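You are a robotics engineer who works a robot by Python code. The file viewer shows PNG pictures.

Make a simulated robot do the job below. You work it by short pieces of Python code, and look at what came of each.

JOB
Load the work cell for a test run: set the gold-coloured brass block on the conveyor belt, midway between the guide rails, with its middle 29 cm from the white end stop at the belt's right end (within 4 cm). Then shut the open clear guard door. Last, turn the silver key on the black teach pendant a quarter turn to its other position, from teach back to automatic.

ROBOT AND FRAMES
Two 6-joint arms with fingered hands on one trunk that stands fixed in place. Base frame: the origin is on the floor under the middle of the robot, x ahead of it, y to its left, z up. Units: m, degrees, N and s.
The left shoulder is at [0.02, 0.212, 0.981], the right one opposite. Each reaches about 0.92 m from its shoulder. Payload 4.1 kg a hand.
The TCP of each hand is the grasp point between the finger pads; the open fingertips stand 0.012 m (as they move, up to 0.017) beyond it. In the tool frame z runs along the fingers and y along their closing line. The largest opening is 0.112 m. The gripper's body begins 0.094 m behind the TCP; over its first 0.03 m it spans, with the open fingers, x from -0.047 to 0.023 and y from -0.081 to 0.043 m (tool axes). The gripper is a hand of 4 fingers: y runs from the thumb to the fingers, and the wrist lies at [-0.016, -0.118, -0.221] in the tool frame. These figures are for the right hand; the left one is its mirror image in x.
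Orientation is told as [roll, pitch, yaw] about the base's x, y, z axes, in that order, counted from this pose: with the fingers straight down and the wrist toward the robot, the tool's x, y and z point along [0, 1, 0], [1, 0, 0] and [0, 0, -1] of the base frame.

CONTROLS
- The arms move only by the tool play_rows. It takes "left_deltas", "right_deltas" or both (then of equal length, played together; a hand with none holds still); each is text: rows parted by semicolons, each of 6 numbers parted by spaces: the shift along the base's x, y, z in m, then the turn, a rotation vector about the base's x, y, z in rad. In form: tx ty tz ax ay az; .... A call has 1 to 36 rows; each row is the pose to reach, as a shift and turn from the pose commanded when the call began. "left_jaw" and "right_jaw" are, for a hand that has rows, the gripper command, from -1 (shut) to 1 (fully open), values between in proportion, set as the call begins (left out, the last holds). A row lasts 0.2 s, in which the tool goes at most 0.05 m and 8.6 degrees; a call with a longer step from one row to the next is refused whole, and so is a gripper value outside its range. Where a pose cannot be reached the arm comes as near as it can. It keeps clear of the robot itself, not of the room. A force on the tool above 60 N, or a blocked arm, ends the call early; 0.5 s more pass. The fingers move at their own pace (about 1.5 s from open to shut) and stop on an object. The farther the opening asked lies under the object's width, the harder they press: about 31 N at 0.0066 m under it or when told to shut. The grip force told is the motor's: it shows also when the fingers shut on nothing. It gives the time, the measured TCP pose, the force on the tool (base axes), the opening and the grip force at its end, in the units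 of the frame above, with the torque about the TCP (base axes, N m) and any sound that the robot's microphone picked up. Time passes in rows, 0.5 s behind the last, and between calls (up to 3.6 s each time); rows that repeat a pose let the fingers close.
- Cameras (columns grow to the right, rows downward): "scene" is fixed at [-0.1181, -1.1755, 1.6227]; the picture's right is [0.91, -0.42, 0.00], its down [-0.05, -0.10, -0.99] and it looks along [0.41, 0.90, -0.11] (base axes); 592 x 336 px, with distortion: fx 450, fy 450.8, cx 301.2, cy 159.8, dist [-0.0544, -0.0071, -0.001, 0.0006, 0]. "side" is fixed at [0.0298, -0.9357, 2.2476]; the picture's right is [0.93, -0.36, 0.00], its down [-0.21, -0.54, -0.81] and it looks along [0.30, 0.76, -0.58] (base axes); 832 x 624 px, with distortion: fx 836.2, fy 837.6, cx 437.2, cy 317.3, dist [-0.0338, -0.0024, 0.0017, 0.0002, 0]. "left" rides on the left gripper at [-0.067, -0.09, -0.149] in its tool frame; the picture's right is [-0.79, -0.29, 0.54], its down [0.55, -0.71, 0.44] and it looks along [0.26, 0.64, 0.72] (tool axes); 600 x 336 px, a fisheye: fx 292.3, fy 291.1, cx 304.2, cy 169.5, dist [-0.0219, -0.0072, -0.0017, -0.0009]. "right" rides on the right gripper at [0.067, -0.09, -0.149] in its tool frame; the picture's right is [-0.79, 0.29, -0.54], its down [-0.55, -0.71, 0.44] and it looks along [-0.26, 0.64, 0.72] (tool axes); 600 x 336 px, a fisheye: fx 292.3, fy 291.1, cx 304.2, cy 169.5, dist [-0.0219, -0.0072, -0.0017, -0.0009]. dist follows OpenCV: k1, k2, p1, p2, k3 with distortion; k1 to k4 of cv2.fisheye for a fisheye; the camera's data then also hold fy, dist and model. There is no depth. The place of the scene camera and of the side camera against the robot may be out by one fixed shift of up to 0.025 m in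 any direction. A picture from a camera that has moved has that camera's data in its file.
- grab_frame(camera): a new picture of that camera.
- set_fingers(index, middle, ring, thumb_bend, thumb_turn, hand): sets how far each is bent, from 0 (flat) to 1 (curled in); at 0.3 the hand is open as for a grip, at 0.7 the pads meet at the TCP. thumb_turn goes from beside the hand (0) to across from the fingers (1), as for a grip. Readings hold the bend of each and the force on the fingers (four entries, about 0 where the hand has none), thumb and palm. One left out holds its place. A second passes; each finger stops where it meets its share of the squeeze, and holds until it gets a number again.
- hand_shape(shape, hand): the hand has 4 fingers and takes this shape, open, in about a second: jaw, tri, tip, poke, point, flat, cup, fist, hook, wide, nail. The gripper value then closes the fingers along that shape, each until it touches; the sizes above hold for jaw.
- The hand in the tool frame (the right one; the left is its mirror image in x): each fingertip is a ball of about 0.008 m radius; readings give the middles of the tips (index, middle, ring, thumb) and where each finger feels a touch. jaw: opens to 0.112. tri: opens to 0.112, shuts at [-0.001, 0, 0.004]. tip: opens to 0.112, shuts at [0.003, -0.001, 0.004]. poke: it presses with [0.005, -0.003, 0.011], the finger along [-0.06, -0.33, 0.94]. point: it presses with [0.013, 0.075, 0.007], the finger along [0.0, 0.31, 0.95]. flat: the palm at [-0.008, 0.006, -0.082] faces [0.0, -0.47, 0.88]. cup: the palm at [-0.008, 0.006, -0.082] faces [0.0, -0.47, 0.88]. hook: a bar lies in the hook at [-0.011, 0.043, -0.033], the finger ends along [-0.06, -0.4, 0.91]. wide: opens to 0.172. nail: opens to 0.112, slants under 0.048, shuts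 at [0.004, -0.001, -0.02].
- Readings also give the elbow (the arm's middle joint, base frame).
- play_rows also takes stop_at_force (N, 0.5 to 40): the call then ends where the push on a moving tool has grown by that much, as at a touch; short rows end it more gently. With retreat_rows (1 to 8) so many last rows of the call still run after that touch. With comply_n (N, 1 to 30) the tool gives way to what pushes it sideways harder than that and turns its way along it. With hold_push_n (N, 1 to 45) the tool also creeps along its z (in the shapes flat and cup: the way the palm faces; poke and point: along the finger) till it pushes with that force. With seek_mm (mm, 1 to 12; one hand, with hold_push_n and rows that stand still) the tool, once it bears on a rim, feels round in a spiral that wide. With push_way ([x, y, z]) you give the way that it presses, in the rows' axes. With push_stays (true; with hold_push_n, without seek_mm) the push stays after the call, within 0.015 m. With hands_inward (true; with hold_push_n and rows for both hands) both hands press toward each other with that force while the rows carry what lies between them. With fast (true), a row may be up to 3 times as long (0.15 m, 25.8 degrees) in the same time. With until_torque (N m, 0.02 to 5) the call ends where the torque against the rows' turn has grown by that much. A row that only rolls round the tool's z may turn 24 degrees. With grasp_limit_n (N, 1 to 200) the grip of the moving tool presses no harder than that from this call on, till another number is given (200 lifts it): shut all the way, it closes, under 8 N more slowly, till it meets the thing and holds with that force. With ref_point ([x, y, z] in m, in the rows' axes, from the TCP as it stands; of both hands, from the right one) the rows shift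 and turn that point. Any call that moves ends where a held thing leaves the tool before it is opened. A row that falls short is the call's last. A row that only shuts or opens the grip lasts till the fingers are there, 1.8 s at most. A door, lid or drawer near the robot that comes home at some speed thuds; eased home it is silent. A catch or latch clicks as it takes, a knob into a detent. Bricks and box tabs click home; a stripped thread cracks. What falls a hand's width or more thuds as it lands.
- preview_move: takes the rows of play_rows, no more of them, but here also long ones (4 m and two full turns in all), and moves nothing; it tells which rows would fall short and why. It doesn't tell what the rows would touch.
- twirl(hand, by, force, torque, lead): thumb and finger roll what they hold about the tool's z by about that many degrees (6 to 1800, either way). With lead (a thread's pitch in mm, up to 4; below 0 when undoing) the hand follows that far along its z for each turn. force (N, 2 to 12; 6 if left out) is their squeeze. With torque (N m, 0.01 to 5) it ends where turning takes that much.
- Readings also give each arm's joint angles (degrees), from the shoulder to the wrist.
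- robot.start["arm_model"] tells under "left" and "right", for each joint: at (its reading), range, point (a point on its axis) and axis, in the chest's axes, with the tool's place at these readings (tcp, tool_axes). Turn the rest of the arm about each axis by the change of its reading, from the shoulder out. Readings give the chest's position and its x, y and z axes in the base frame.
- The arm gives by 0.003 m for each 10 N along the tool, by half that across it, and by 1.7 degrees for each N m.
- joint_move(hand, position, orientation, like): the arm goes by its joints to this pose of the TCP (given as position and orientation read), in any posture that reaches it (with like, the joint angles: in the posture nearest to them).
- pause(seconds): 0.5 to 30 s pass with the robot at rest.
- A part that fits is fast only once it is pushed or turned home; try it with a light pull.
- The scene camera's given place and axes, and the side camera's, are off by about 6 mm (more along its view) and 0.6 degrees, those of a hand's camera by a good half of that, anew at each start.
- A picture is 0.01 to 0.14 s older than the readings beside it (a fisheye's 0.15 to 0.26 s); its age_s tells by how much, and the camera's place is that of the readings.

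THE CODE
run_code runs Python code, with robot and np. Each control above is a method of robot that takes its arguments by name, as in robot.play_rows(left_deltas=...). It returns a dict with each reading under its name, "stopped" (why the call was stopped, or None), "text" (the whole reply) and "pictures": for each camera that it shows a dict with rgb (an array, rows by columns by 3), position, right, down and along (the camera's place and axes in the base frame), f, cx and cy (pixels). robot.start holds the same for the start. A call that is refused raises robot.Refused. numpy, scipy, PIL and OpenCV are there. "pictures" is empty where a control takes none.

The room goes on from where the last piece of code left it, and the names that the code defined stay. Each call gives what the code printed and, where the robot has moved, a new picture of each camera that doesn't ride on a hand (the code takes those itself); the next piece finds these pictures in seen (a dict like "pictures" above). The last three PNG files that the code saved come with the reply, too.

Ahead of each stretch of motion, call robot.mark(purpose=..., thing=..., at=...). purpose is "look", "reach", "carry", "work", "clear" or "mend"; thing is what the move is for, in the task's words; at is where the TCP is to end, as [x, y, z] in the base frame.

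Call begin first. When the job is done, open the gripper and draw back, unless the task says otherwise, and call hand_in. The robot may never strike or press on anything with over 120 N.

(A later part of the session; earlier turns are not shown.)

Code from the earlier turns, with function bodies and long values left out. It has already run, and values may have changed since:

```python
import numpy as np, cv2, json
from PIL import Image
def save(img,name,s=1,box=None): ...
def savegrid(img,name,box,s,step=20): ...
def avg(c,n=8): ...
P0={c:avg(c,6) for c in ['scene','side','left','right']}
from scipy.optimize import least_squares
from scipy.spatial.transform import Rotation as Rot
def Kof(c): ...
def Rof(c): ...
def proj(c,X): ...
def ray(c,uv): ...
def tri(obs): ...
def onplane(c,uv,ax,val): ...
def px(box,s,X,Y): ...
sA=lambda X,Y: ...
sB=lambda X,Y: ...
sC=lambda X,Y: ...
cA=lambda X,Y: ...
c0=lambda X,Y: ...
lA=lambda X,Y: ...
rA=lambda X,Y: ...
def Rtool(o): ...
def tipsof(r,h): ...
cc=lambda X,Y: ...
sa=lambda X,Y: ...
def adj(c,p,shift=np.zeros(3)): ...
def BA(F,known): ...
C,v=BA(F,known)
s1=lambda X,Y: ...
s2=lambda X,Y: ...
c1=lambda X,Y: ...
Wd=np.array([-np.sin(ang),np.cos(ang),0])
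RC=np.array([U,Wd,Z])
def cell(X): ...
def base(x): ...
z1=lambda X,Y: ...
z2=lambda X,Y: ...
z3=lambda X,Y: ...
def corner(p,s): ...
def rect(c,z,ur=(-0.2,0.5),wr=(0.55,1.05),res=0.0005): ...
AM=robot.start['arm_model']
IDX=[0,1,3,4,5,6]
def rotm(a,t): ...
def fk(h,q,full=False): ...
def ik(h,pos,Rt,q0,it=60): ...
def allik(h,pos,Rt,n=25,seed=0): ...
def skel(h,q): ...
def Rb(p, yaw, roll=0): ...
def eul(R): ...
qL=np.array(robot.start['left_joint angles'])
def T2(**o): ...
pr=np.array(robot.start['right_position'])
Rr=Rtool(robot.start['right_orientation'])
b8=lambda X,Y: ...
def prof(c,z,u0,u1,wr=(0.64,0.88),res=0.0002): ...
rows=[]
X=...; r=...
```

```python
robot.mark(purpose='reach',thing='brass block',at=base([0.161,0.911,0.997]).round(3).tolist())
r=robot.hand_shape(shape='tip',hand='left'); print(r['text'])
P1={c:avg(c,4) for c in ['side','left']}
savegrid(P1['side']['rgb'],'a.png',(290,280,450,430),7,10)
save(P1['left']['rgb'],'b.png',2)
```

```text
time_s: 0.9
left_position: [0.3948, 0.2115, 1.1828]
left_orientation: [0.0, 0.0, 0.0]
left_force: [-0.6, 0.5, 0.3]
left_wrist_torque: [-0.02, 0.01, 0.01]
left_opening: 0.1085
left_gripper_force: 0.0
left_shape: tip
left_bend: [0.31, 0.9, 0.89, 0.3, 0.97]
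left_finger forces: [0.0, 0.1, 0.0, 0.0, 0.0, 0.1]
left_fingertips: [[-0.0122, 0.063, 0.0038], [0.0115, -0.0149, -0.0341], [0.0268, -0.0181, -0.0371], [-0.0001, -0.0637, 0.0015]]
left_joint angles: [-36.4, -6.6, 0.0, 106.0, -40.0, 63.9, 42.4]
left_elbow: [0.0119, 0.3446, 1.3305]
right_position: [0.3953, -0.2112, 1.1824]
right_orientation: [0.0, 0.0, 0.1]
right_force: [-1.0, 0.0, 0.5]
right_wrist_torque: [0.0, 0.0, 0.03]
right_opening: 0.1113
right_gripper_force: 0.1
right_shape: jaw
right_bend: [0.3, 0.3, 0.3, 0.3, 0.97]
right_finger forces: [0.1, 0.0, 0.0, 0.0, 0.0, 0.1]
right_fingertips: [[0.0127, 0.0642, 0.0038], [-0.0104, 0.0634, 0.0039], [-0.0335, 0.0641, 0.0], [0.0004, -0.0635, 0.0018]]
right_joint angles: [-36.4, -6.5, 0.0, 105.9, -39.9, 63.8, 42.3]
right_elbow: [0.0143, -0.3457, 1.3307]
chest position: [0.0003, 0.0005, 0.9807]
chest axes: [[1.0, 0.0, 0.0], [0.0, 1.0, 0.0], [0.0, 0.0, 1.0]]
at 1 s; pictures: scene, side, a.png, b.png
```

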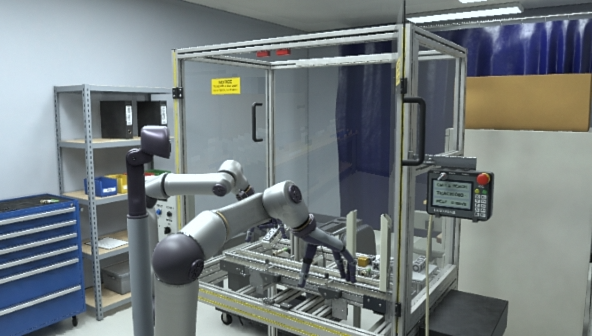

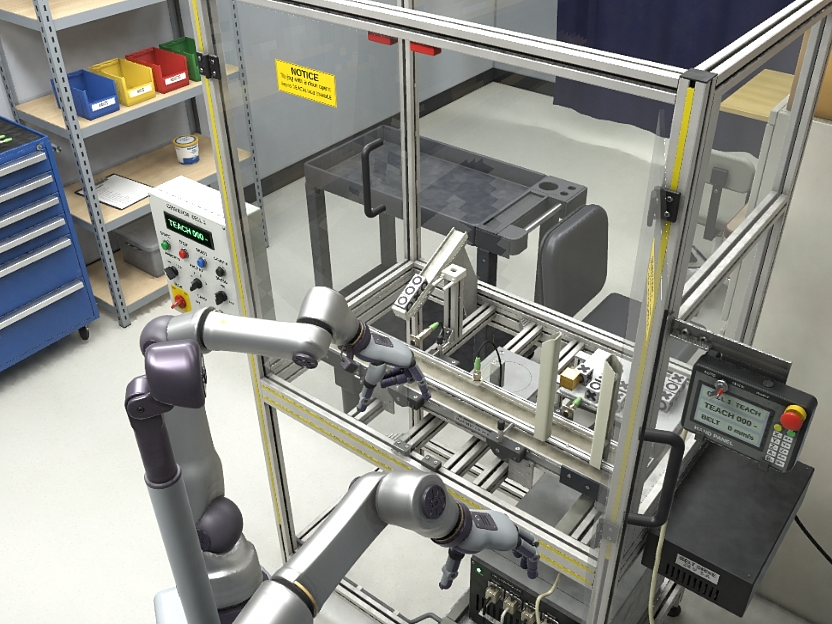

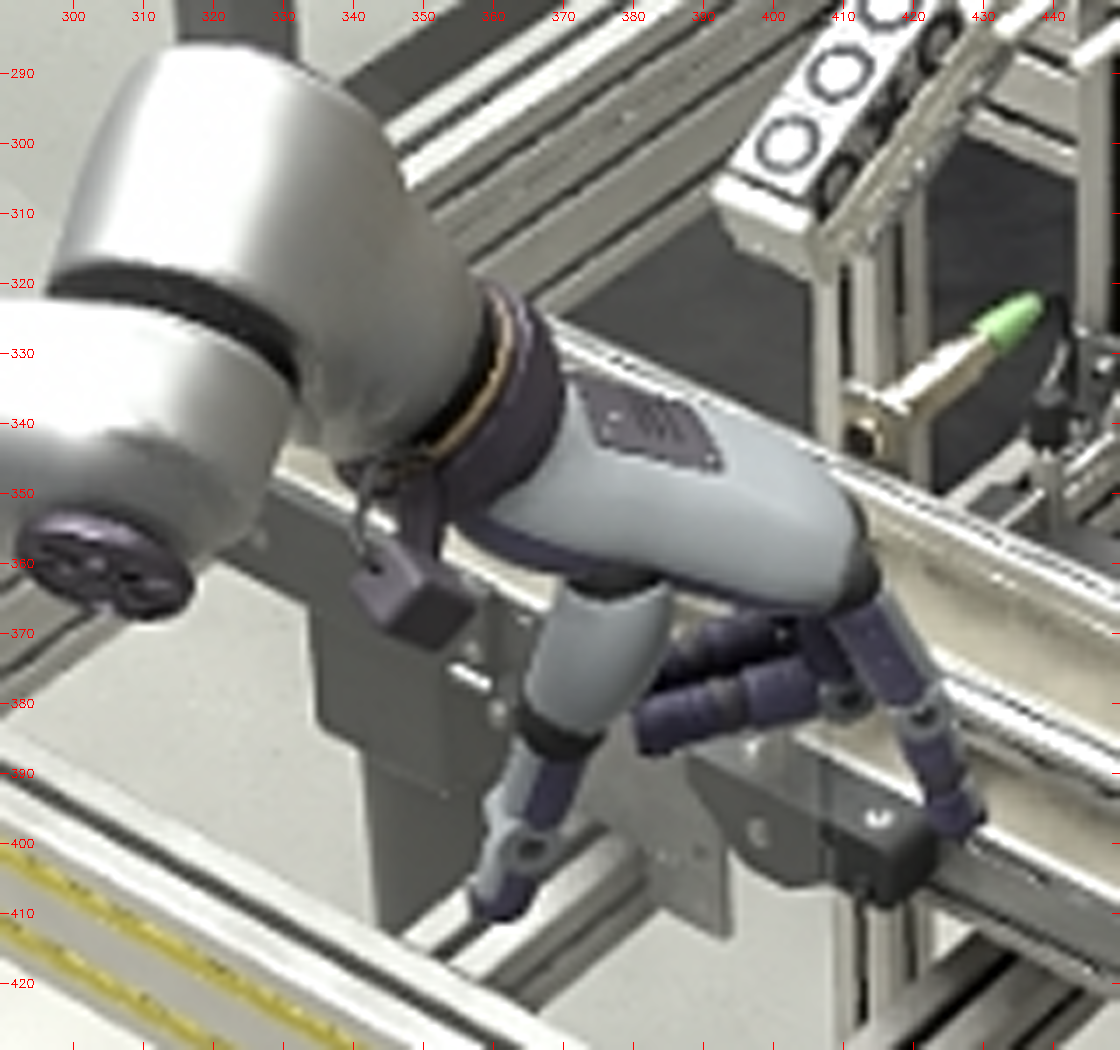

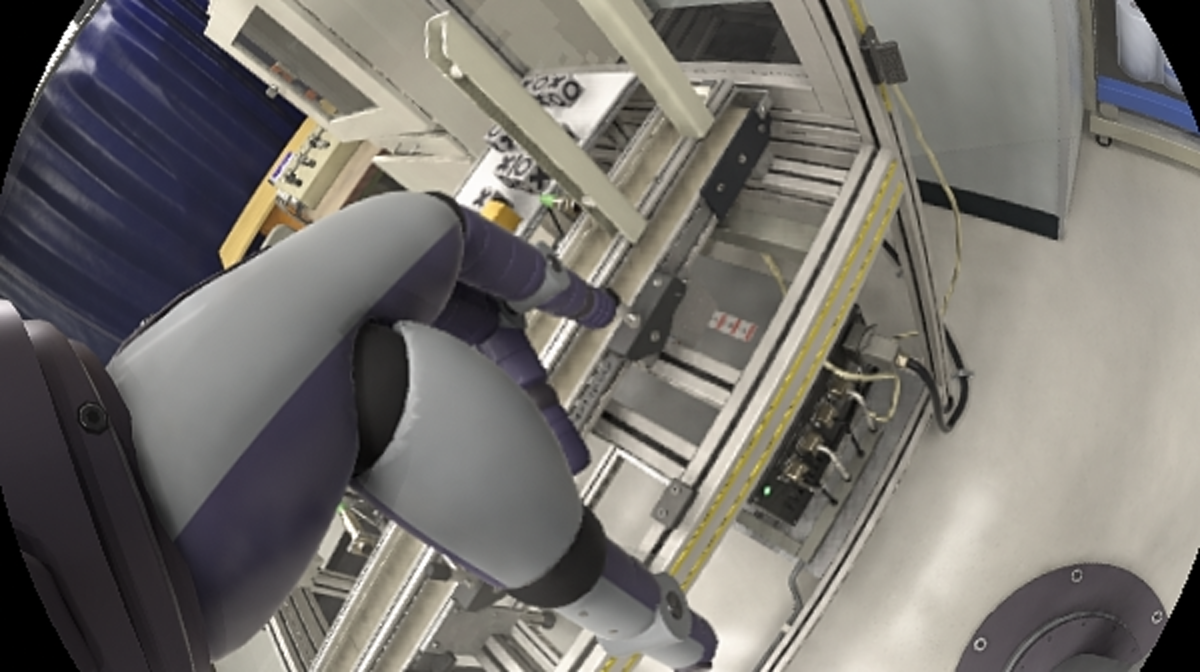

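```python
def seg(a,b,r0,r1,n): return [np.append(np.array(a)+(np.array(b)-np.array(a))*t,r0+(r1-r0)*t) for t in np.linspace(0,1,n)]
def hand_spheres(h,op=0.046,shape='tip'):
    ty=op/2+0.008; py=0.036+(ty-0.008)*0.5
    S=[]
    S+=seg((-0.016,-0.118,-0.221),(-0.016,-0.07,-0.157),0.039,0.042,4)
    for x in (-0.028,0.0):
        S+=seg((x,-0.035,-0.128),(x,0.03,-0.09),0.026,0.02,4)
    ix=0.004+0.008*(ty-0.008)/0.056
    S+=seg((0.011,0.0375,-0.085),(0.011,py,-0.046),0.012,0.011,3)+seg((0.011,py,-0.046),(ix,ty,0.004),0.011,0.009,5)
    for x in (-0.011,-0.033):
        if shape=='tip': S+=seg((x,0.0375,-0.085),(x,0.035,-0.042),0.012,0.011,3)+seg((x,0.035,-0.042),(x,-0.016,-0.035),0.011,0.009,4)
        else: S+=seg((x,0.0375,-0.085),(x,py,-0.046),0.012,0.011,3)+seg((x,py,-0.046),(x,ty,0.004),0.011,0.009,4)
    S+=seg((0,-0.035,-0.1),(0,-0.022-ty*0.4,-0.058),0.019,0.015,3)+seg((0,-0.022-ty*0.4,-0.058),(0,-ty,0.002),0.013,0.0095,5)
    S+=[np.array([0.067,-0.094,-0.155,0.022]),np.array([0.04,-0.09,-0.165,0.015])]
    S=np.array(S)
    if h=='left': S[:,0]*=-1
    return S
def body(h,q,HS):
    S=skel(h,q); a6=S['j6']-S['fe']; a6/=np.linalg.norm(a6)
    L=seg(S['sh'],S['el'],0.055,0.05,7)+seg(S['el'],S['j5'],0.05,0.041,3)+seg(S['j5'],S['fe'],0.04,0.034,7)+seg(S['fe']-a6*0.008,S['j6']+a6*0.01,0.037,0.039,4)
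    A=np.array(L); H=np.c_[HS[:,:3]@S['R'].T+S['tcp'],HS[:,3]]
    return np.vstack([A,H]),S
BOX={'Ldoor':([-0.54,0.566,0.89],[-0.047,0.574,1.83]),'post1':([0.183,0.719,0.96],[0.214,0.75,1.246]),'post2':([0.32,0.719,0.96],[0.35,0.75,1.246]),
'rail1':([-0.5,0.729,0.94],[0.41,0.749,0.968]),'rail2':([-0.5,0.801,0.94],[0.41,0.818,0.968]),'belt':([-0.5,0.67,0.89],[0.41,0.85,0.947]),'knob':([0.112,0.676,0.94],[0.131,0.695,1.006]),'rod':([0.118,0.69,0.955],[0.128,0.73,0.968]),
'sensor':([-0.015,0.755,0.98],[0.018,0.86,1.075]),'sensor2':([0.19,0.82,0.94],[0.222,0.89,0.988]),'plate':([0.148,0.874,0.9],[0.42,1.08,0.9724]),'Xcube':([0.159,0.931,0.97],[0.193,0.965,1.005]),'Ocube':([0.21,0.893,0.97],[0.245,0.96,1.005]),
'sill':([-0.54,0.57,0.8],[0.47,0.615,0.888]),'Rpost':([0.43,0.56,0],[0.475,0.61,1.87]),'Lhandle':([-0.107,0.525,1.485],[-0.083,0.57,1.64]),'top':([-0.54,0.56,1.795],[0.47,0.61,1.87]),
'panel':([-0.85,0.5,0.95],[-0.54,0.75,1.42])}
def sdbox(Pc,b):
    lo,hi=np.array(b[0]),np.array(b[1]); d=np.abs(Pc-(lo+hi)/2)-(hi-lo)/2
    return np.linalg.norm(np.maximum(d,0),axis=1)+np.minimum(d.max(1),0)
def clear(h,q,HS,boxes=None):
    B,S=body(h,q,HS); Pc=cell(B[:,:3])
    return {k:float((sdbox(Pc,b)-B[:,3]).min()) for k,b in (boxes or BOX).items()}
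def show(d,lim=0.03): return {k:int(round(v*1000)) for k,v in d.items() if v<lim}
def Rg(p,yaw,tilt):
    Rc=np.array([[0,0,1],[1,0,0],[0,1,0.]]).T
    return RC.T@rotm([0,0,1],np.radians(yaw))@rotm([0,1,0],np.radians(tilt))@rotm([1,0,0],-np.radians(p))@Rc
def jac(h,q):
    p,R,Ts,pts,axs=fk(h,q,True); return np.concatenate([np.cross(axs,p-pts).T,0.3*axs.T])
PIN=np.array([-0.003,0,0.003])
HSL=hand_spheres('left',0.046)
for p in (27,30,33):
  for yaw,tilt in ((0,0),(4,3),(6,0),(6,5)):
    R=Rg(p,yaw,tilt); q,e=ik('left',base([0.161,0.913,0.997])-R@PIN,R,[1,60,0,33,3,22,-97]); J=jac('left',q)
    print('pick',p,yaw,tilt,q.round(0),'e%.4f'%e,'det %.5f smin %.3f'%(np.linalg.det(J),np.linalg.svd(J)[1][-1]),show(clear('left',q,HSL),0.04))
    for dy in (4,8):
        R=Rg(p,yaw+dy,tilt); q,e=ik('left',base([0.097,0.775,0.97])-R@PIN,R,[0,33,0,92,30,-17,-120]); J=jac('left',q)
        print('     place',dy,q.round(0),'e%.4f'%e,'det %.5f smin %.3f'%(np.linalg.det(J),np.linalg.svd(J)[1][-1]),show(clear('left',q,HSL),0.04))
print(np.linalg.det(jac('left',qL)))
```

```text
pick 27 0 0 [   1.   59.    0.   36.    5.   19. -100.] e0.0000 det -0.00024 smin 0.044 {'Ldoor': 10, 'rail1': 22, 'sensor': 11, 'sensor2': 4, 'plate': 11, 'Xcube': 10, 'Ocube': 1}
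     place 4 [  -1.   33.    0.   95.   13.  -17. -106.] e0.0000 det 0.00037 smin 0.036 {'Ldoor': -7, 'post1': 24, 'rail1': -1, 'rail2': 16, 'belt': 10, 'knob': -11, 'rod': 12, 'sensor': 38}
     place 8 [  -2.   34.    0.   92.   29.  -18. -119.] e0.0000 det 0.00035 smin 0.031 {'Ldoor': 7, 'post1': 21, 'rail1': 1, 'rail2': 14, 'belt': 10, 'knob': -8, 'rod': 16, 'sensor': 39}
pick 27 4 3 [ -1.  58.   0.  44. -23.  12. -72.] e0.0000 det -0.00011 smin 0.014 {'Ldoor': 23, 'post1': 39, 'rail1': 27, 'knob': 32, 'sensor': 30, 'sensor2': 2, 'plate': 10, 'Xcube': 8, 'Ocube': -2}
     place 4 [  -2.   34.    0.   88.   43.  -14. -136.] e0.0000 det 0.00026 smin 0.021 {'Ldoor': 15, 'post1': 21, 'rail1': -1, 'rail2': 14, 'belt': 8, 'knob': -8, 'rod': 15, 'sensor': 39}
     place 8 [  -2.   35.    0.   86.   54.  -17. -144.] e0.0000 det 0.00034 smin 0.026 {'Ldoor': 30, 'post1': 18, 'rail1': -1, 'rail2': 12, 'belt': 8, 'knob': -8, 'rod': 18, 'sensor': 40}
pick 27 6 0 [  1.  56.   0.  54. -51.   3. -42.] e0.0133 det 0.00004 smin 0.003 {'Ldoor': 14, 'post1': 32, 'rail1': 21, 'knob': 23, 'rod': 30, 'sensor': 33, 'sensor2': 2, 'plate': 9, 'Xcube': 13, 'Ocube': -5}
     place 4 [  -3.   34.    0.   91.   35.  -18. -125.] e0.0000 det 0.00036 smin 0.031 {'Ldoor': 15, 'post1': 20, 'rail1': 2, 'rail2': 13, 'belt': 10, 'knob': -7, 'rod': 17, 'sensor': 39}
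     place 8 [  -3.   35.    0.   89.   46.  -21. -133.] e0.0000 det 0.00042 smin 0.034 {'Ldoor': 31, 'post1': 17, 'rail1': 2, 'rail2': 11, 'belt': 10, 'knob': -7, 'rod': 21, 'sensor': 40}
pick 27 6 5 [ -0.  58.   0.  48. -45.  11. -51.] e0.0000 det -0.00007 smin 0.007 {'Ldoor': 24, 'post1': 31, 'rail1': 30, 'knob': 27, 'rod': 39, 'sensor2': 1, 'plate': 9, 'Xcube': 7, 'Ocube': -3}
     place 4 [  -1.   35.    0.   85.   60.  -14. -154.] e0.0000 det 0.00027 smin 0.020 {'Ldoor': 21, 'post1': 19, 'rail1': -2, 'rail2': 13, 'belt': 7, 'knob': -8, 'rod': 16, 'sensor': 39}
     place 8 [  -2.   35.    0.   84.   66.  -18. -157.] e0.0000 det 0.00038 smin 0.028 {'Ldoor': 28, 'post1': 15, 'rail1': -2, 'rail2': 11, 'belt': 7, 'knob': -8, 'rod': 20, 'sensor': 40}
pick 30 0 0 [  1.  62.   0.  28.   3.  26. -96.] e0.0000 det -0.00021 smin 0.029 {'Ldoor': 13, 'rail1': 31, 'sensor': 16, 'sensor2': 5, 'plate': 11, 'Xcube': 10, 'Ocube': 0}
     place 4 [  -1.   33.    0.   92.   19.  -11. -110.] e0.0000 det 0.00022 smin 0.021 {'Ldoor': -6, 'post1': 24, 'rail1': 0, 'rail2': 16, 'belt': 10, 'knob': -6, 'rod': 14, 'sensor': 37}
     place 8 [  -1.   34.    0.   88.   42.  -11. -131.] e0.0000 det 0.00019 smin 0.016 {'Ldoor': 8, 'post1': 22, 'rail1': 2, 'rail2': 14, 'belt': 10, 'knob': -4, 'rod': 17, 'sensor': 39}
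pick 30 4 3 [ -1.  61.   0.  33. -14.  22. -80.] e0.0000 det -0.00017 smin 0.023 {'Ldoor': 27, 'post1': 34, 'rail1': 35, 'knob': 35, 'sensor': 34, 'sensor2': 4, 'plate': 10, 'Xcube': 8, 'Ocube': -2}
     place 4 [   1.   34.    0.   82.   73.   -7. -166.] e0.0000 det 0.00013 smin 0.009 {'Ldoor': -1, 'post1': 21, 'rail1': 0, 'rail2': 14, 'belt': 8, 'knob': -4, 'rod': 16, 'sensor': 39}
     place 8 [  -0.   35.    0.   82.   73.  -12. -163.] e0.0000 det 0.00026 smin 0.018 {'Ldoor': 9, 'post1': 18, 'rail1': 1, 'rail2': 12, 'belt': 8, 'knob': -3, 'rod': 20, 'sensor': 40}
pick 30 6 0 [ -1.  59.   0.  40. -21.  15. -70.] e0.0000 det -0.00014 smin 0.018 {'Ldoor': 24, 'post1': 39, 'rail1': 31, 'knob': 29, 'sensor': 32, 'sensor2': 6, 'plate': 11, 'Xcube': 7, 'Ocube': -3}
     place 4 [  -1.   34.    0.   86.   49.  -12. -137.] e0.0000 det 0.00022 smin 0.017 {'Ldoor': 15, 'post1': 20, 'rail1': 3, 'rail2': 13, 'belt': 10, 'knob': -3, 'rod': 18, 'sensor': 39}
     place 8 [  -2.   35.    0.   85.   59.  -16. -145.] e0.0000 det 0.00032 smin 0.024 {'Ldoor': 25, 'post1': 18, 'rail1': 4, 'rail2': 11, 'belt': 10, 'knob': -3, 'rod': 22, 'sensor': 40}
pick 30 6 5 [ -2.  62.   0.  33. -23.  23. -71.] e0.0000 det -0.00014 smin 0.018 {'Ldoor': 35, 'post1': 28, 'rail1': 39, 'knob': 30, 'sensor2': 3, 'plate': 9, 'Xcube': 7, 'Ocube': -3}
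     place 4 [   2.   34.    0.   81.   86.   -9. -172.] e0.0390 det 0.00022 smin 0.015 {'Ldoor': -5, 'post1': 16, 'rail1': 0, 'rail2': 15, 'belt': 6, 'knob': 1, 'rod': 21}
     place 8 [  -0.   35.    0.   80.   83.  -15. -172.] e0.0051 det 0.00034 smin 0.024 {'Ldoor': 9, 'post1': 15, 'rail1': 0, 'rail2': 11, 'belt': 7, 'knob': -3, 'rod': 21}
pick 33 0 0 [  1.  66.   0.  15.   2.  36. -93.] e0.0025 det -0.00006 smin 0.006 {'Ldoor': 19, 'rail1': 38, 'sensor': 21, 'sensor2': 4, 'plate': 11, 'Xcube': 12, 'Ocube': 2}
     place 4 [   1.   33.    0.   84.   47.   -2. -137.] e0.0057 det -0.00004 smin 0.003 {'Ldoor': -2, 'post1': 22, 'rail1': 4, 'rail2': 17, 'belt': 13, 'knob': 0, 'rod': 18, 'sensor': 40}
     place 8 [   7.   34.    0.   81.  116.    0. -172.] e0.1821 det 0.00006 smin 0.004 {'Ldoor': -34, 'post1': 10, 'rail1': -13, 'rail2': 23, 'belt': 1, 'knob': 11, 'rod': 18}
pick 33 4 3 [ -1.  69.   0.  13.  -9.  37. -84.] e0.0028 det 0.00005 smin 0.005 {'Ldoor': 37, 'post1': 31, 'knob': 38, 'sensor': 38, 'sensor2': 4, 'plate': 9, 'Xcube': 11, 'Ocube': -1}
     place 4 [   9.   34.    0.   83.  164.    1. -172.] e0.4540 det 0.00003 smin 0.003 {'Ldoor': -30, 'post1': 27, 'rail1': 9, 'rail2': 39, 'belt': 30, 'knob': 15, 'rod': 13}
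     place 8 [   3.   35.    0.   79.  100.   -9. -172.] e0.0940 det 0.00024 smin 0.017 {'Ldoor': -15, 'post1': 11, 'rail1': -6, 'rail2': 17, 'belt': 6, 'knob': 11, 'rod': 28}
pick 33 6 0 [ -1.  63.   0.  27. -12.  26. -77.] e0.0000 det -0.00014 smin 0.018 {'Ldoor': 29, 'post1': 33, 'rail1': 39, 'knob': 33, 'sensor': 35, 'sensor2': 7, 'plate': 11, 'Xcube': 7, 'Ocube': -2}
     place 4 [   3.   34.    0.   81.   86.   -5. -172.] e0.0119 det 0.00012 smin 0.008 {'Ldoor': -13, 'post1': 19, 'rail1': 3, 'rail2': 14, 'belt': 10, 'knob': 3, 'rod': 21}
     place 8 [   1.   35.    0.   81.   79.  -11. -165.] e0.0000 det 0.00025 smin 0.017 {'Ldoor': 2, 'post1': 18, 'rail1': 5, 'rail2': 11, 'belt': 10, 'knob': 2, 'rod': 23, 'sensor': 40}
pick 33 6 5 [ -2.  68.   0.  16. -15.  36. -79.] e0.0047 det 0.00002 smin 0.002 {'post1': 24, 'knob': 33, 'sensor2': 3, 'plate': 8, 'Xcube': 12, 'Ocube': -2}
     place 4 [   5.   35.    0.   78.  122.   -7. -172.] e0.2229 det 0.00025 smin 0.019 {'Ldoor': -25, 'post1': 3, 'rail1': -17, 'rail2': 21, 'belt': 3, 'knob': 3, 'rod': 9}
     place 8 [   2.   35.    0.   78.  103.  -13. -172.] e0.1064 det 0.00035 smin 0.024 {'Ldoor': -10, 'post1': 8, 'rail1': -6, 'rail2': 16, 'belt': 6, 'knob': 7, 'rod': 26}
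-0.0007275560721764559
at 1 s; pictures: none, as the robot has not moved
```

```python
BOX['knob']=([0.113,0.677,0.94],[0.130,0.694,1.001])
def bez(Q,t):
    from math import comb
    n=len(Q)-1; t=np.atleast_1d(t)[:,None]
    return sum(comb(n,i)*t**i*(1-t)**(n-i)*Q[i] for i in range(n+1))
def plan(h,qa,qb,HS,marg=0.03,nc=2,boxes=None,extra=None,sgn=None,n=22,wt=1.0,margs={}):
    qa=np.array(qa,float); qb=np.array(qb,float); ts=np.linspace(0,1,n)
    lin=np.array([qa+(qb-qa)*(i+1)/(nc+1) for i in range(nc)]); rg=np.array(AM[h]['range'])
    ca=clear(h,qa,HS,boxes); cb=clear(h,qb,HS,boxes)
    def ctrl(x):
        D=np.zeros((nc,7)); D[:,IDX]=x.reshape(nc,6); return np.vstack([qa,lin+D,qb])
    def res(x):
        Q=bez(ctrl(x),ts); r=[x*0.01]; P=[]
        for t,q in zip(ts,Q):
            c=clear(h,q,HS,boxes)
            r.append([200*max(0,min(margs.get(k,marg),ca[k]+t*0.15,cb[k]+(1-t)*0.15)-v) for k,v in c.items()])
            P.append(fk(h,q)[0])
            if sgn: r.append([max(0,0.00015-sgn*np.linalg.det(jac(h,q)))*1e4])
            r.append(0.2*np.maximum(0,q-rg[:,1]+4)[IDX]+0.2*np.maximum(0,rg[:,0]+4-q)[IDX])
            if extra: r.append(extra(t,q))
        r.append(wt*15*np.diff(np.array(P),axis=0).ravel())
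        return np.concatenate([np.ravel(a) for a in r])
    s=least_squares(res,np.zeros(nc*6),diff_step=None,x_scale=10,max_nfev=40)
    return ctrl(s.x)
def timing(poses,dp=0.03,da=6.5,ramp=(2,3)):
    # poses: dense list of (p,R); returns indices at eased steps
    s=[0]
    for (p0,Ra),(p1,Rb_) in zip(poses[:-1],poses[1:]):
        s.append(s[-1]+max(np.linalg.norm(p1-p0)/dp,np.degrees(Rot.from_matrix(Rb_@Ra.T).magnitude())/da))
    s=np.array(s); n=int(np.ceil(s[-1]+ramp[0]/2+ramp[1]/2))
    v=np.array([min(1,(i+1)/(ramp[0]+1),(n-i)/(ramp[1]+1)) for i in range(n)]); c=np.cumsum(v)/v.sum()*s[-1]
    return [int(np.argmin(np.abs(s-x))) for x in c]
CMD={h:(np.array(robot.start[h+'_position']),Rtool(robot.start[h+'_orientation'])) for h in ('left','right')}
def rows_of(h,poses):
    p0,Ra=CMD[h]
    return '; '.join(' '.join('%.5f'%x for x in np.concatenate([p-p0,Rot.from_matrix(R@Ra.T).as_rotvec()])) for p,R in poses)
def report(h,Q,HS,boxes=None,lim=0.04):
    for q in Q:
        J=jac(h,q); print(q[IDX].round(0),cell(fk(h,q)[0]).round(3),'det %.5f'%np.linalg.det(J),show(clear(h,q,HS,boxes),lim))
Rpick=Rg(31,4,1); Ppick=base([0.160,0.912,0.997])-Rpick@PIN
qpick,e=ik('left',Ppick,Rpick,[1,60,0,33,3,22,-97]); print(qpick,e,show(clear('left',qpick,hand_spheres('left',0.044)),0.04))
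Ppre=Ppick+base([-0.004,-0.038,0.04])
qpre,e=ik('left',Ppre,Rpick,qpick); print(qpre,e,show(clear('left',qpre,HSL),0.04))
import time; t0=time.time()
Cq=plan('left',qL,qpre,hand_spheres('left',0.055),marg=0.035,sgn=-1); print(time.time()-t0)
Qd=bez(Cq,np.linspace(0,1,400)); poses=[fk('left',q) for q in Qd]; ii=timing(poses)
report('left',Qd[ii],hand_spheres('left',0.055))
rows1=[poses[i] for i in ii]
pv=robot.preview_move(left_deltas=rows_of('left',rows1)); print(pv['text'], pv.keys())
```

```text
[ -0.4209  60.755    0.      32.7005 -10.4698  22.1856 -81.555 ] 4.815602843337863e-07 {'Ldoor': 23, 'post1': 38, 'rail1': 35, 'knob': 39, 'sensor': 30, 'sensor2': 6, 'plate': 11, 'Xcube': 9, 'Ocube': 0}
[ -2.517   48.0144   0.      57.4884 -30.7604  11.4556 -60.108 ] 9.655968607676081e-07 {'Ldoor': 26, 'post1': 16, 'sensor2': 35, 'Ocube': 31}
17.00029945373535
[-35.  -5. 105. -40.  64.  40.] [0.026 0.455 1.179] det -0.00075 {}
[-32.  -2. 102. -39.  64.  36.] [0.03  0.474 1.174] det -0.00079 {}
[-29.   3.  97. -38.  64.  31.] [0.034 0.502 1.168] det -0.00085 {}
[-26.   7.  92. -39.  64.  27.] [0.038 0.531 1.165] det -0.00090 {}
[-24.  11.  86. -39.  65.  22.] [0.041 0.558 1.163] det -0.00093 {}
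[-22.  15.  81. -40.  66.  18.] [0.043 0.588 1.162] det -0.00094 {'Ldoor': 38}
[-20.  19.  75. -41.  66.  14.] [0.044 0.616 1.16 ] det -0.00094 {'Ldoor': 38}
[-18.  23.  69. -42.  67.  10.] [0.044 0.645 1.158] det -0.00091 {'Ldoor': 34}
[-16.  27.  63. -43.  67.   5.] [0.045 0.674 1.156] det -0.00085 {'Ldoor': 38}
[-15.  31.  58. -44.  66.   1.] [0.045 0.703 1.152] det -0.00078 {}
[-13.  35.  52. -45.  65.  -4.] [0.046 0.731 1.147] det -0.00068 {}
[-11.  39.  47. -45.  63. -10.] [0.048 0.759 1.139] det -0.00058 {}
[-10.  42.  43. -46.  60. -16.] [0.054 0.786 1.13 ] det -0.00049 {}
[ -9.  45.  41. -45.  56. -22.] [0.063 0.809 1.12 ] det -0.00042 {}
[ -8.  47.  40. -44.  51. -28.] [0.074 0.828 1.11 ] det -0.00039 {'sensor': 35}
[ -7.  48.  41. -43.  45. -34.] [0.087 0.844 1.099] det -0.00037 {'post1': 39, 'sensor': 35}
[ -6.  49.  43. -41.  39. -39.] [0.102 0.857 1.087] det -0.00035 {'post1': 35}
[ -5.  49.  45. -39.  33. -45.] [0.117 0.866 1.075] det -0.00033 {'Ldoor': 37, 'post1': 31}
[ -4.  49.  49. -36.  25. -51.] [0.134 0.872 1.062] det -0.00029 {'Ldoor': 32, 'post1': 25}
[ -3.  49.  53. -34.  19. -55.] [0.146 0.874 1.052] det -0.00023 {'Ldoor': 29, 'post1': 21}
[ -3.  48.  56. -32.  14. -59.] [0.153 0.873 1.044] det -0.00017 {'Ldoor': 27, 'post1': 17, 'sensor2': 38, 'Ocube': 32}
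[ -3.  48.  57. -31.  11. -60.] [0.156 0.873 1.041] det -0.00014 {'Ldoor': 26, 'post1': 16, 'sensor2': 35, 'Ocube': 28}
every row is in reach
left fingertips at the last pose, as now bent (base frame): [[0.86, 0.27, 1.028], [0.799, 0.32, 1.068], [0.802, 0.326, 1.084], [0.79, 0.375, 1.041]] dict_keys(['stopped', 'text', 'every row is in reach', 'left fingertips at the last pose, as now bent (base frame)', 'pictures'])
at 1 s; pictures: scene, side
```

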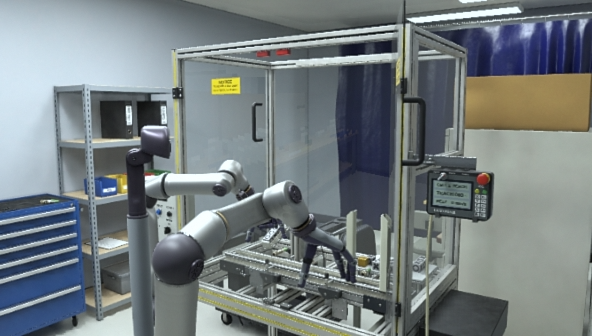

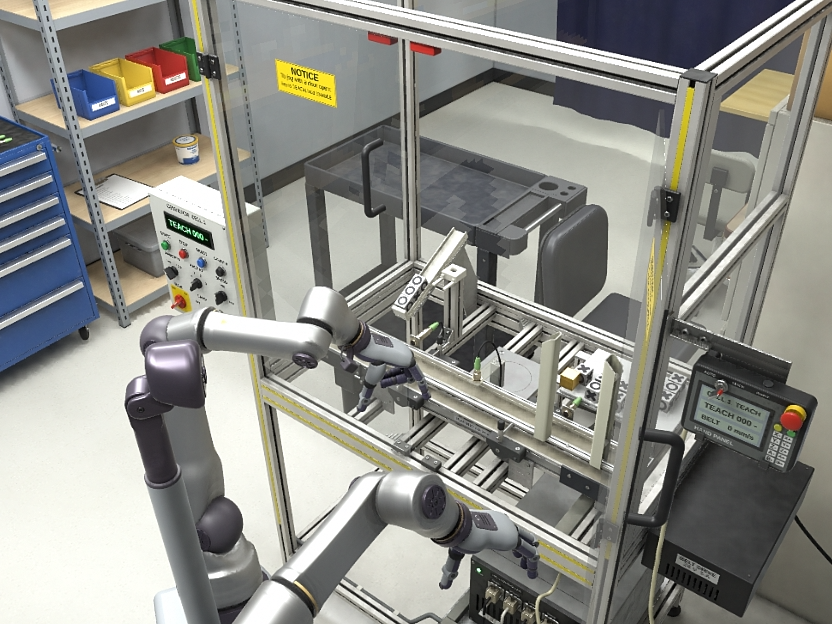

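```python
def onw(c,uv,w):
    d=ray(c,uv); t=(w-c['position']@Wd)/(d@Wd); return cell(c['position']+t*d)
for uv in (sa(672,560),sa(688,560),sC(690,1045)): print(onw(C['side'],uv,0.571))
Rpre=Rg(34,3,1); Ppre=Ppick+base([-0.005,-0.024,0.043])
qpre,e=ik('left',Ppre,Rpre,qpick); print(qpre,e,show(clear('left',qpre,HSL),0.04))
Cq=plan('left',qL,qpre,hand_spheres('left',0.05),marg=0.035,sgn=-1)
Qd=bez(Cq,np.linspace(0,1,400)); poses=[fk('left',q) for q in Qd]; ii=timing(poses,dp=0.032)
report('left',Qd[ii],hand_spheres('left',0.05))
rows1=[poses[i] for i in ii]
pv=robot.preview_move(left_deltas=rows_of('left',rows1)); print(pv['text'])
print('descent'); q=qpre
for t in np.linspace(0.2,1,5):
    p=Ppre+(Ppick-Ppre)*t; R=Rot.from_rotvec(Rot.from_matrix(Rpick@Rpre.T).as_rotvec()*t).as_matrix()@Rpre
    q,e=ik('left',p,R,q); report('left',[q],hand_spheres('left',0.044))
```

```text
[-0.0454  0.571   1.0666]
[-0.041   0.571   1.0689]
[-0.0357  0.571   0.8785]
[ -2.1952  55.0283   0.      35.1686  -9.9295  28.2431 -80.129 ] 2.8252535169179248e-06 {'Ldoor': 26, 'post1': 30, 'sensor2': 38, 'Ocube': 30}
[-37.  -6. 105. -39.  64.  41.] [0.032 0.445 1.182] det -0.00074 {}
[-38.  -3. 104. -38.  63.  37.] [0.05  0.442 1.18 ] det -0.00077 {}
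[-39.  -0. 102. -36.  62.  32.] [0.075 0.44  1.176] det -0.00080 {}
[-39.   3.  99. -34.  60.  25.] [0.101 0.44  1.171] det -0.00084 {}
[-39.   7.  96. -32.  59.  18.] [0.127 0.444 1.165] det -0.00087 {}
[-38.  12.  92. -30.  57.  10.] [0.155 0.455 1.156] det -0.00090 {}
[-36.  16.  88. -28.  55.   3.] [0.178 0.473 1.147] det -0.00091 {}
[-34.  20.  84. -26.  53.  -5.] [0.198 0.495 1.136] det -0.00090 {}
[-31.  23.  80. -24.  51. -11.] [0.213 0.521 1.126] det -0.00089 {}
[-29.  27.  77. -23.  49. -18.] [0.223 0.55  1.116] det -0.00087 {}
[-26.  30.  73. -21.  47. -24.] [0.23  0.578 1.106] det -0.00083 {}
[-24.  32.  70. -20.  45. -29.] [0.234 0.608 1.096] det -0.00080 {}
[-21.  35.  66. -19.  43. -35.] [0.234 0.639 1.087] det -0.00076 {}
[-19.  38.  63. -18.  42. -40.] [0.233 0.669 1.078] det -0.00071 {'post1': 29}
[-16.  40.  59. -17.  40. -45.] [0.228 0.699 1.07 ] det -0.00066 {'post1': 1}
[-14.  42.  56. -16.  38. -50.] [0.222 0.728 1.063] det -0.00061 {'post1': -19}
[-12.  45.  53. -15.  37. -55.] [0.213 0.759 1.056] det -0.00055 {'post1': -18}
[-10.  47.  49. -14.  35. -60.] [0.203 0.788 1.051] det -0.00049 {'post1': -31}
[ -7.  49.  45. -13.  33. -66.] [0.191 0.817 1.046] det -0.00043 {'post1': -25}
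[ -5.  51.  42. -12.  31. -71.] [0.178 0.845 1.044] det -0.00037 {'post1': -7, 'sensor2': 39}
[ -4.  53.  38. -11.  30. -76.] [0.166 0.867 1.043] det -0.00032 {'Ldoor': 33, 'post1': 12, 'sensor2': 38, 'Ocube': 32}
[ -3.  54.  36. -10.  29. -79.] [0.159 0.881 1.044] det -0.00028 {'Ldoor': 28, 'post1': 24, 'sensor2': 38, 'Ocube': 28}
[ -2.  55.  35. -10.  28. -80.] [0.155 0.887 1.044] det -0.00027 {'Ldoor': 26, 'post1': 30, 'sensor2': 38, 'Ocube': 29}
every row is in reach
left fingertips at the last pose, as now bent (base frame): [[0.87, 0.277, 1.031], [0.811, 0.33, 1.072], [0.815, 0.336, 1.087], [0.803, 0.384, 1.044]]
descent
[ -2.  56.  35. -10.  27. -80.] [0.156 0.892 1.036] det -0.00025 {'Ldoor': 25, 'post1': 32, 'sensor2': 30, 'Xcube': 35, 'Ocube': 23}
[ -1.  57.  35. -10.  25. -81.] [0.157 0.897 1.027] det -0.00024 {'Ldoor': 24, 'post1': 35, 'sensor2': 22, 'plate': 37, 'Xcube': 27, 'Ocube': 17}
[ -1.  58.  34. -10.  24. -81.] [0.158 0.901 1.018] det -0.00022 {'Ldoor': 23, 'post1': 38, 'sensor2': 16, 'plate': 28, 'Xcube': 20, 'Ocube': 10}
[ -1.  59.  34. -10.  23. -81.] [0.159 0.906 1.01 ] det -0.00020 {'Ldoor': 23, 'sensor': 37, 'sensor2': 10, 'plate': 20, 'Xcube': 14, 'Ocube': 5}
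[ -0.  61.  33. -10.  22. -82.] [0.16  0.911 1.001] det -0.00018 {'Ldoor': 23, 'post1': 38, 'rail1': 35, 'knob': 39, 'sensor': 30, 'sensor2': 6, 'plate': 11, 'Xcube': 9, 'Ocube': 0}
at 1 s; pictures: scene, side
```

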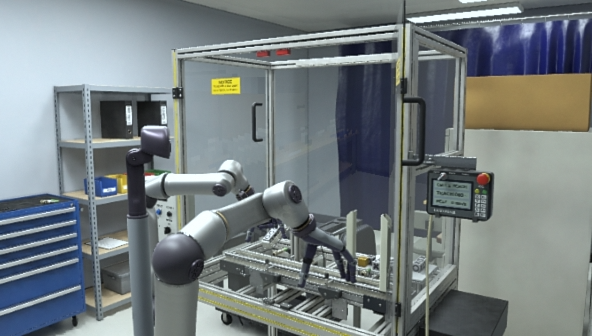

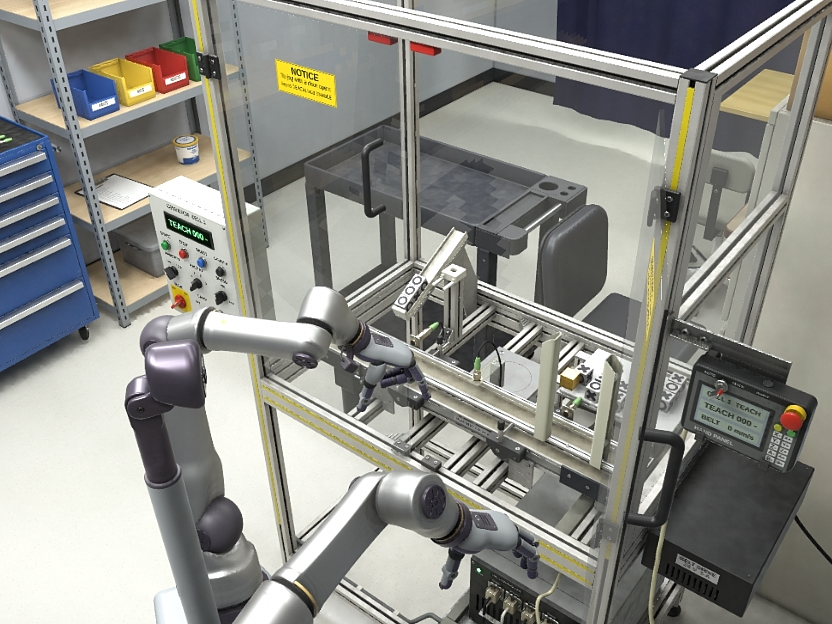

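```python
BOX['Ldoor']=([-0.54,0.566,0.875],[-0.043,0.574,1.83])
import inspect
def plan(h,qa,qb,HS,marg=0.03,nc=2,boxes=None,extra=None,sgn=None,n=22,wt=1.0,margs={},init=None,wq=0.01):
    qa=np.array(qa,float); qb=np.array(qb,float); ts=np.linspace(0,1,n)
    lin=np.array([qa+(qb-qa)*(i+1)/(nc+1) for i in range(nc)]); rg=np.array(AM[h]['range'])
    ca=clear(h,qa,HS,boxes); cb=clear(h,qb,HS,boxes)
    def ctrl(x):
        D=np.zeros((nc,7)); D[:,IDX]=x.reshape(nc,6); return np.vstack([qa,lin+D,qb])
    def res(x):
        Q=bez(ctrl(x),ts); r=[x*wq]; P=[]
        for t,q in zip(ts,Q):
            c=clear(h,q,HS,boxes)
            r.append([200*max(0,min(margs.get(k,marg),ca[k]+t*0.15,cb[k]+(1-t)*0.15)-v) for k,v in c.items()])
            P.append(fk(h,q)[0])
            if sgn: r.append([max(0,0.00015-sgn*np.linalg.det(jac(h,q)))*1e4])
            r.append(0.2*np.maximum(0,q-rg[:,1]+4)[IDX]+0.2*np.maximum(0,rg[:,0]+4-q)[IDX])
            if extra: r.append(extra(t,q))
        r.append(wt*15*np.diff(np.array(P),axis=0).ravel())
        return np.concatenate([np.ravel(a) for a in r])
    x0=np.zeros(nc*6) if init is None else (np.array(init)-lin)[:,IDX].ravel()
    s=least_squares(res,x0,x_scale=10,max_nfev=30)
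    return ctrl(s.x)
Cq=plan('left',qL,qpre,hand_spheres('left',0.05),marg=0.035,sgn=-1,init=[[-16,20,0,85,-35,60,10],[-8,50,0,30,-35,60,-35]])
Qd=bez(Cq,np.linspace(0,1,400)); poses=[fk('left',q) for q in Qd]; ii=timing(poses,dp=0.032)
report('left',Qd[ii],hand_spheres('left',0.05))
rows1=[poses[i] for i in ii]
pv=robot.preview_move(left_deltas=rows_of('left',rows1)); print(pv['text'])
```

```text
[-35.  -5. 104. -39.  65.  40.] [0.025 0.454 1.181] det -0.00076 {}
[-32.   0.  98. -37.  68.  35.] [0.029 0.474 1.176] det -0.00085 {}
[-29.   6.  90. -37.  71.  29.] [0.035 0.503 1.173] det -0.00093 {}
[-26.  12.  83. -37.  72.  23.] [0.041 0.534 1.169] det -0.00097 {}
[-24.  16.  77. -37.  73.  17.] [0.047 0.564 1.166] det -0.00098 {}
[-22.  21.  71. -38.  74.  12.] [0.051 0.594 1.162] det -0.00096 {}
[-20.  25.  65. -39.  73.   7.] [0.054 0.625 1.158] det -0.00092 {}
[-18.  30.  59. -41.  73.   2.] [0.057 0.656 1.153] det -0.00085 {}
[-17.  33.  54. -42.  72.  -3.] [0.058 0.685 1.147] det -0.00076 {}
[-15.  38.  48. -43.  70.  -9.] [0.06  0.717 1.141] det -0.00065 {}
[-13.  41.  43. -44.  68. -15.] [0.061 0.746 1.134] det -0.00054 {'post1': 37}
[-12.  45.  38. -45.  65. -22.] [0.064 0.776 1.126] det -0.00041 {'post1': 34}
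[-10.  48.  34. -44.  61. -29.] [0.068 0.803 1.117] det -0.00031 {'post1': 36}
[ -9.  51.  31. -43.  58. -36.] [0.074 0.825 1.108] det -0.00023 {'post1': 38, 'sensor': 36}
[ -7.  53.  29. -41.  53. -43.] [0.084 0.845 1.097] det -0.00017 {'post1': 39, 'sensor': 35}
[ -6.  55.  28. -37.  49. -50.] [0.096 0.861 1.087] det -0.00015 {'post1': 40, 'sensor': 39}
[ -5.  56.  29. -32.  43. -58.] [0.11  0.874 1.075] det -0.00016 {'Ldoor': 39, 'post1': 39}
[ -4.  56.  30. -25.  38. -66.] [0.128 0.883 1.063] det -0.00019 {'Ldoor': 33, 'post1': 36}
[ -3.  56.  32. -18.  33. -73.] [0.141 0.886 1.054] det -0.00023 {'Ldoor': 28, 'post1': 34}
[ -2.  55.  34. -13.  30. -78.] [0.151 0.887 1.047] det -0.00025 {'Ldoor': 24, 'post1': 31, 'Ocube': 33}
[ -2.  55.  35. -10.  28. -80.] [0.155 0.887 1.044] det -0.00027 {'Ldoor': 22, 'post1': 30, 'sensor2': 38, 'Ocube': 29}
every row is in reach
left fingertips at the last pose, as now bent (base frame): [[0.87, 0.277, 1.031], [0.811, 0.33, 1.072], [0.815, 0.336, 1.087], [0.803, 0.384, 1.044]]
at 1 s; pictures: scene, side
```

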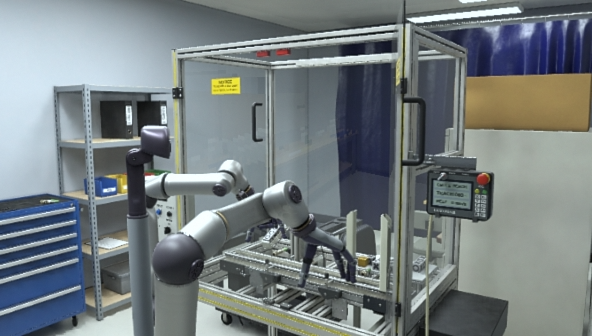

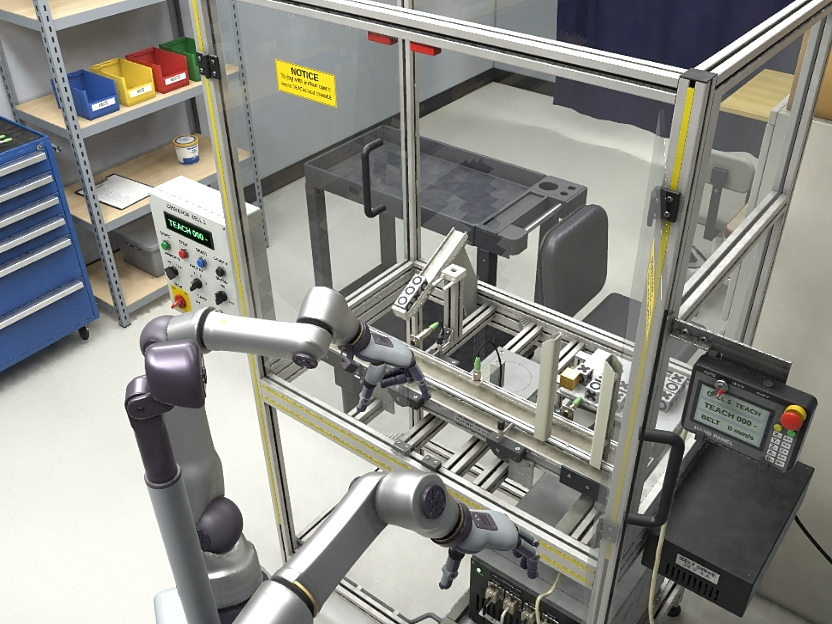

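```python
def brief(r,h):
    print('t',r['time_s'],'stopped',r['stopped'])
    print(h,'cell',cell(r[h+'_position']).round(4),'pos',r[h+'_position'],'ori',r[h+'_orientation'],'F',r[h+'_force'],'T',r[h+'_wrist_torque'],'open',r[h+'_opening'],'grip',r[h+'_gripper_force'])
    print('q',r[h+'_joint angles'],'ff',r[h+'_finger forces'],'tips',r[h+'_fingertips'])
    for k in r:
        if k not in robot.start and k!='pictures': print(k,r[k])
def play(h,poses,jaw=None,**kw):
    a={h+'_deltas':rows_of(h,poses)}
    if jaw is not None: a[h+'_jaw']=jaw
    r=robot.play_rows(**a,**kw)
    CMD[h]=poses[-1] if not r['stopped'] else (np.array(r[h+'_position']),Rtool(r[h+'_orientation']))
    brief(r,h); return r
robot.mark(purpose='reach',thing='brass block',at=Ppick.round(3).tolist())
r=play('left',rows1,jaw=-0.18)
print('target',Ppre,eul(Rpre),qpre)
print(r['text'])
P2={c:avg(c,4) for c in ['side','scene','left']}
save(P2['left']['rgb'],'a.png',2)
savegrid(P2['side']['rgb'],'b.png',(380,260,640,460),5,20)
```

```text
t 5.7 stopped None
left cell [0.154  0.8872 1.0445] pos [0.8375, 0.3308, 1.0445] ori [56.1, 1.2, -55.6] F [0.5, -0.1, 0.1] T [-0.02, -0.01, 0.02] open 0.0473 grip 0.0
q [-2.2, 54.7, 0.0, 35.8, -10.0, 28.1, -80.2] ff [0.0, 0.0, 0.0, 0.0, 0.0, 0.0] tips [[-0.0086, 0.0293, 0.0037], [0.0116, -0.0144, -0.0354], [0.0274, -0.0204, -0.0454], [0.0004, -0.0328, 0.0027]]
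left joints allow a turn about the tool's z of [0.0, 0.0]
target [0.8379 0.3297 1.0441] [ 56.    1.  -55.6] [ -2.1952  55.0283   0.      35.1686  -9.9295  28.2431 -80.129 ]
time_s: 5.7
left_position: [0.8375, 0.3308, 1.0445]
left_orientation: [56.1, 1.2, -55.6]
left_force: [0.5, -0.1, 0.1]
left_wrist_torque: [-0.02, -0.01, 0.02]
left_opening: 0.0473
left_gripper_force: 0.0
left_shape: tip
left_bend: [0.54, 0.91, 0.94, 0.53, 1.0]
left_finger forces: [0.0, 0.0, 0.0, 0.0, 0.0, 0.0]
left_fingertips: [[-0.0086, 0.0293, 0.0037], [0.0116, -0.0144, -0.0354], [0.0274, -0.0204, -0.0454], [0.0004, -0.0328, 0.0027]]
left_joint angles: [-2.2, 54.7, 0.0, 35.8, -10.0, 28.1, -80.2]
left_elbow: [0.3441, 0.2628, 1.1584]
right_position: [0.3952, -0.2111, 1.1824]
right_orientation: [0.0, 0.0, 0.1]
right_force: [0.6, 0.7, -0.4]
right_wrist_torque: [-0.03, 0.02, -0.03]
right_opening: 0.1114
right_gripper_force: 0.1
right_shape: jaw
right_bend: [0.3, 0.3, 0.3, 0.3, 0.97]
right_finger forces: [0.0, 0.0, 0.0, 0.1, 0.0, 0.0]
right_fingertips: [[0.0127, 0.0642, 0.0038], [-0.0104, 0.0634, 0.0039], [-0.0335, 0.0641, 0.0], [0.0004, -0.0635, 0.0018]]
right_joint angles: [-36.4, -6.5, 0.0, 105.9, -39.9, 63.8, 42.3]
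right_elbow: [0.0143, -0.3457, 1.3307]
left joints allow a turn about the tool's z of: [0.0, 0.0]
chest position: [0.0003, 0.0005, 0.9807]
chest axes: [[1.0, 0.0, 0.0], [0.0, 1.0, 0.0], [0.0, 0.0, 1.0]]
at 6 s; pictures: scene, side, a.png, b.png
```

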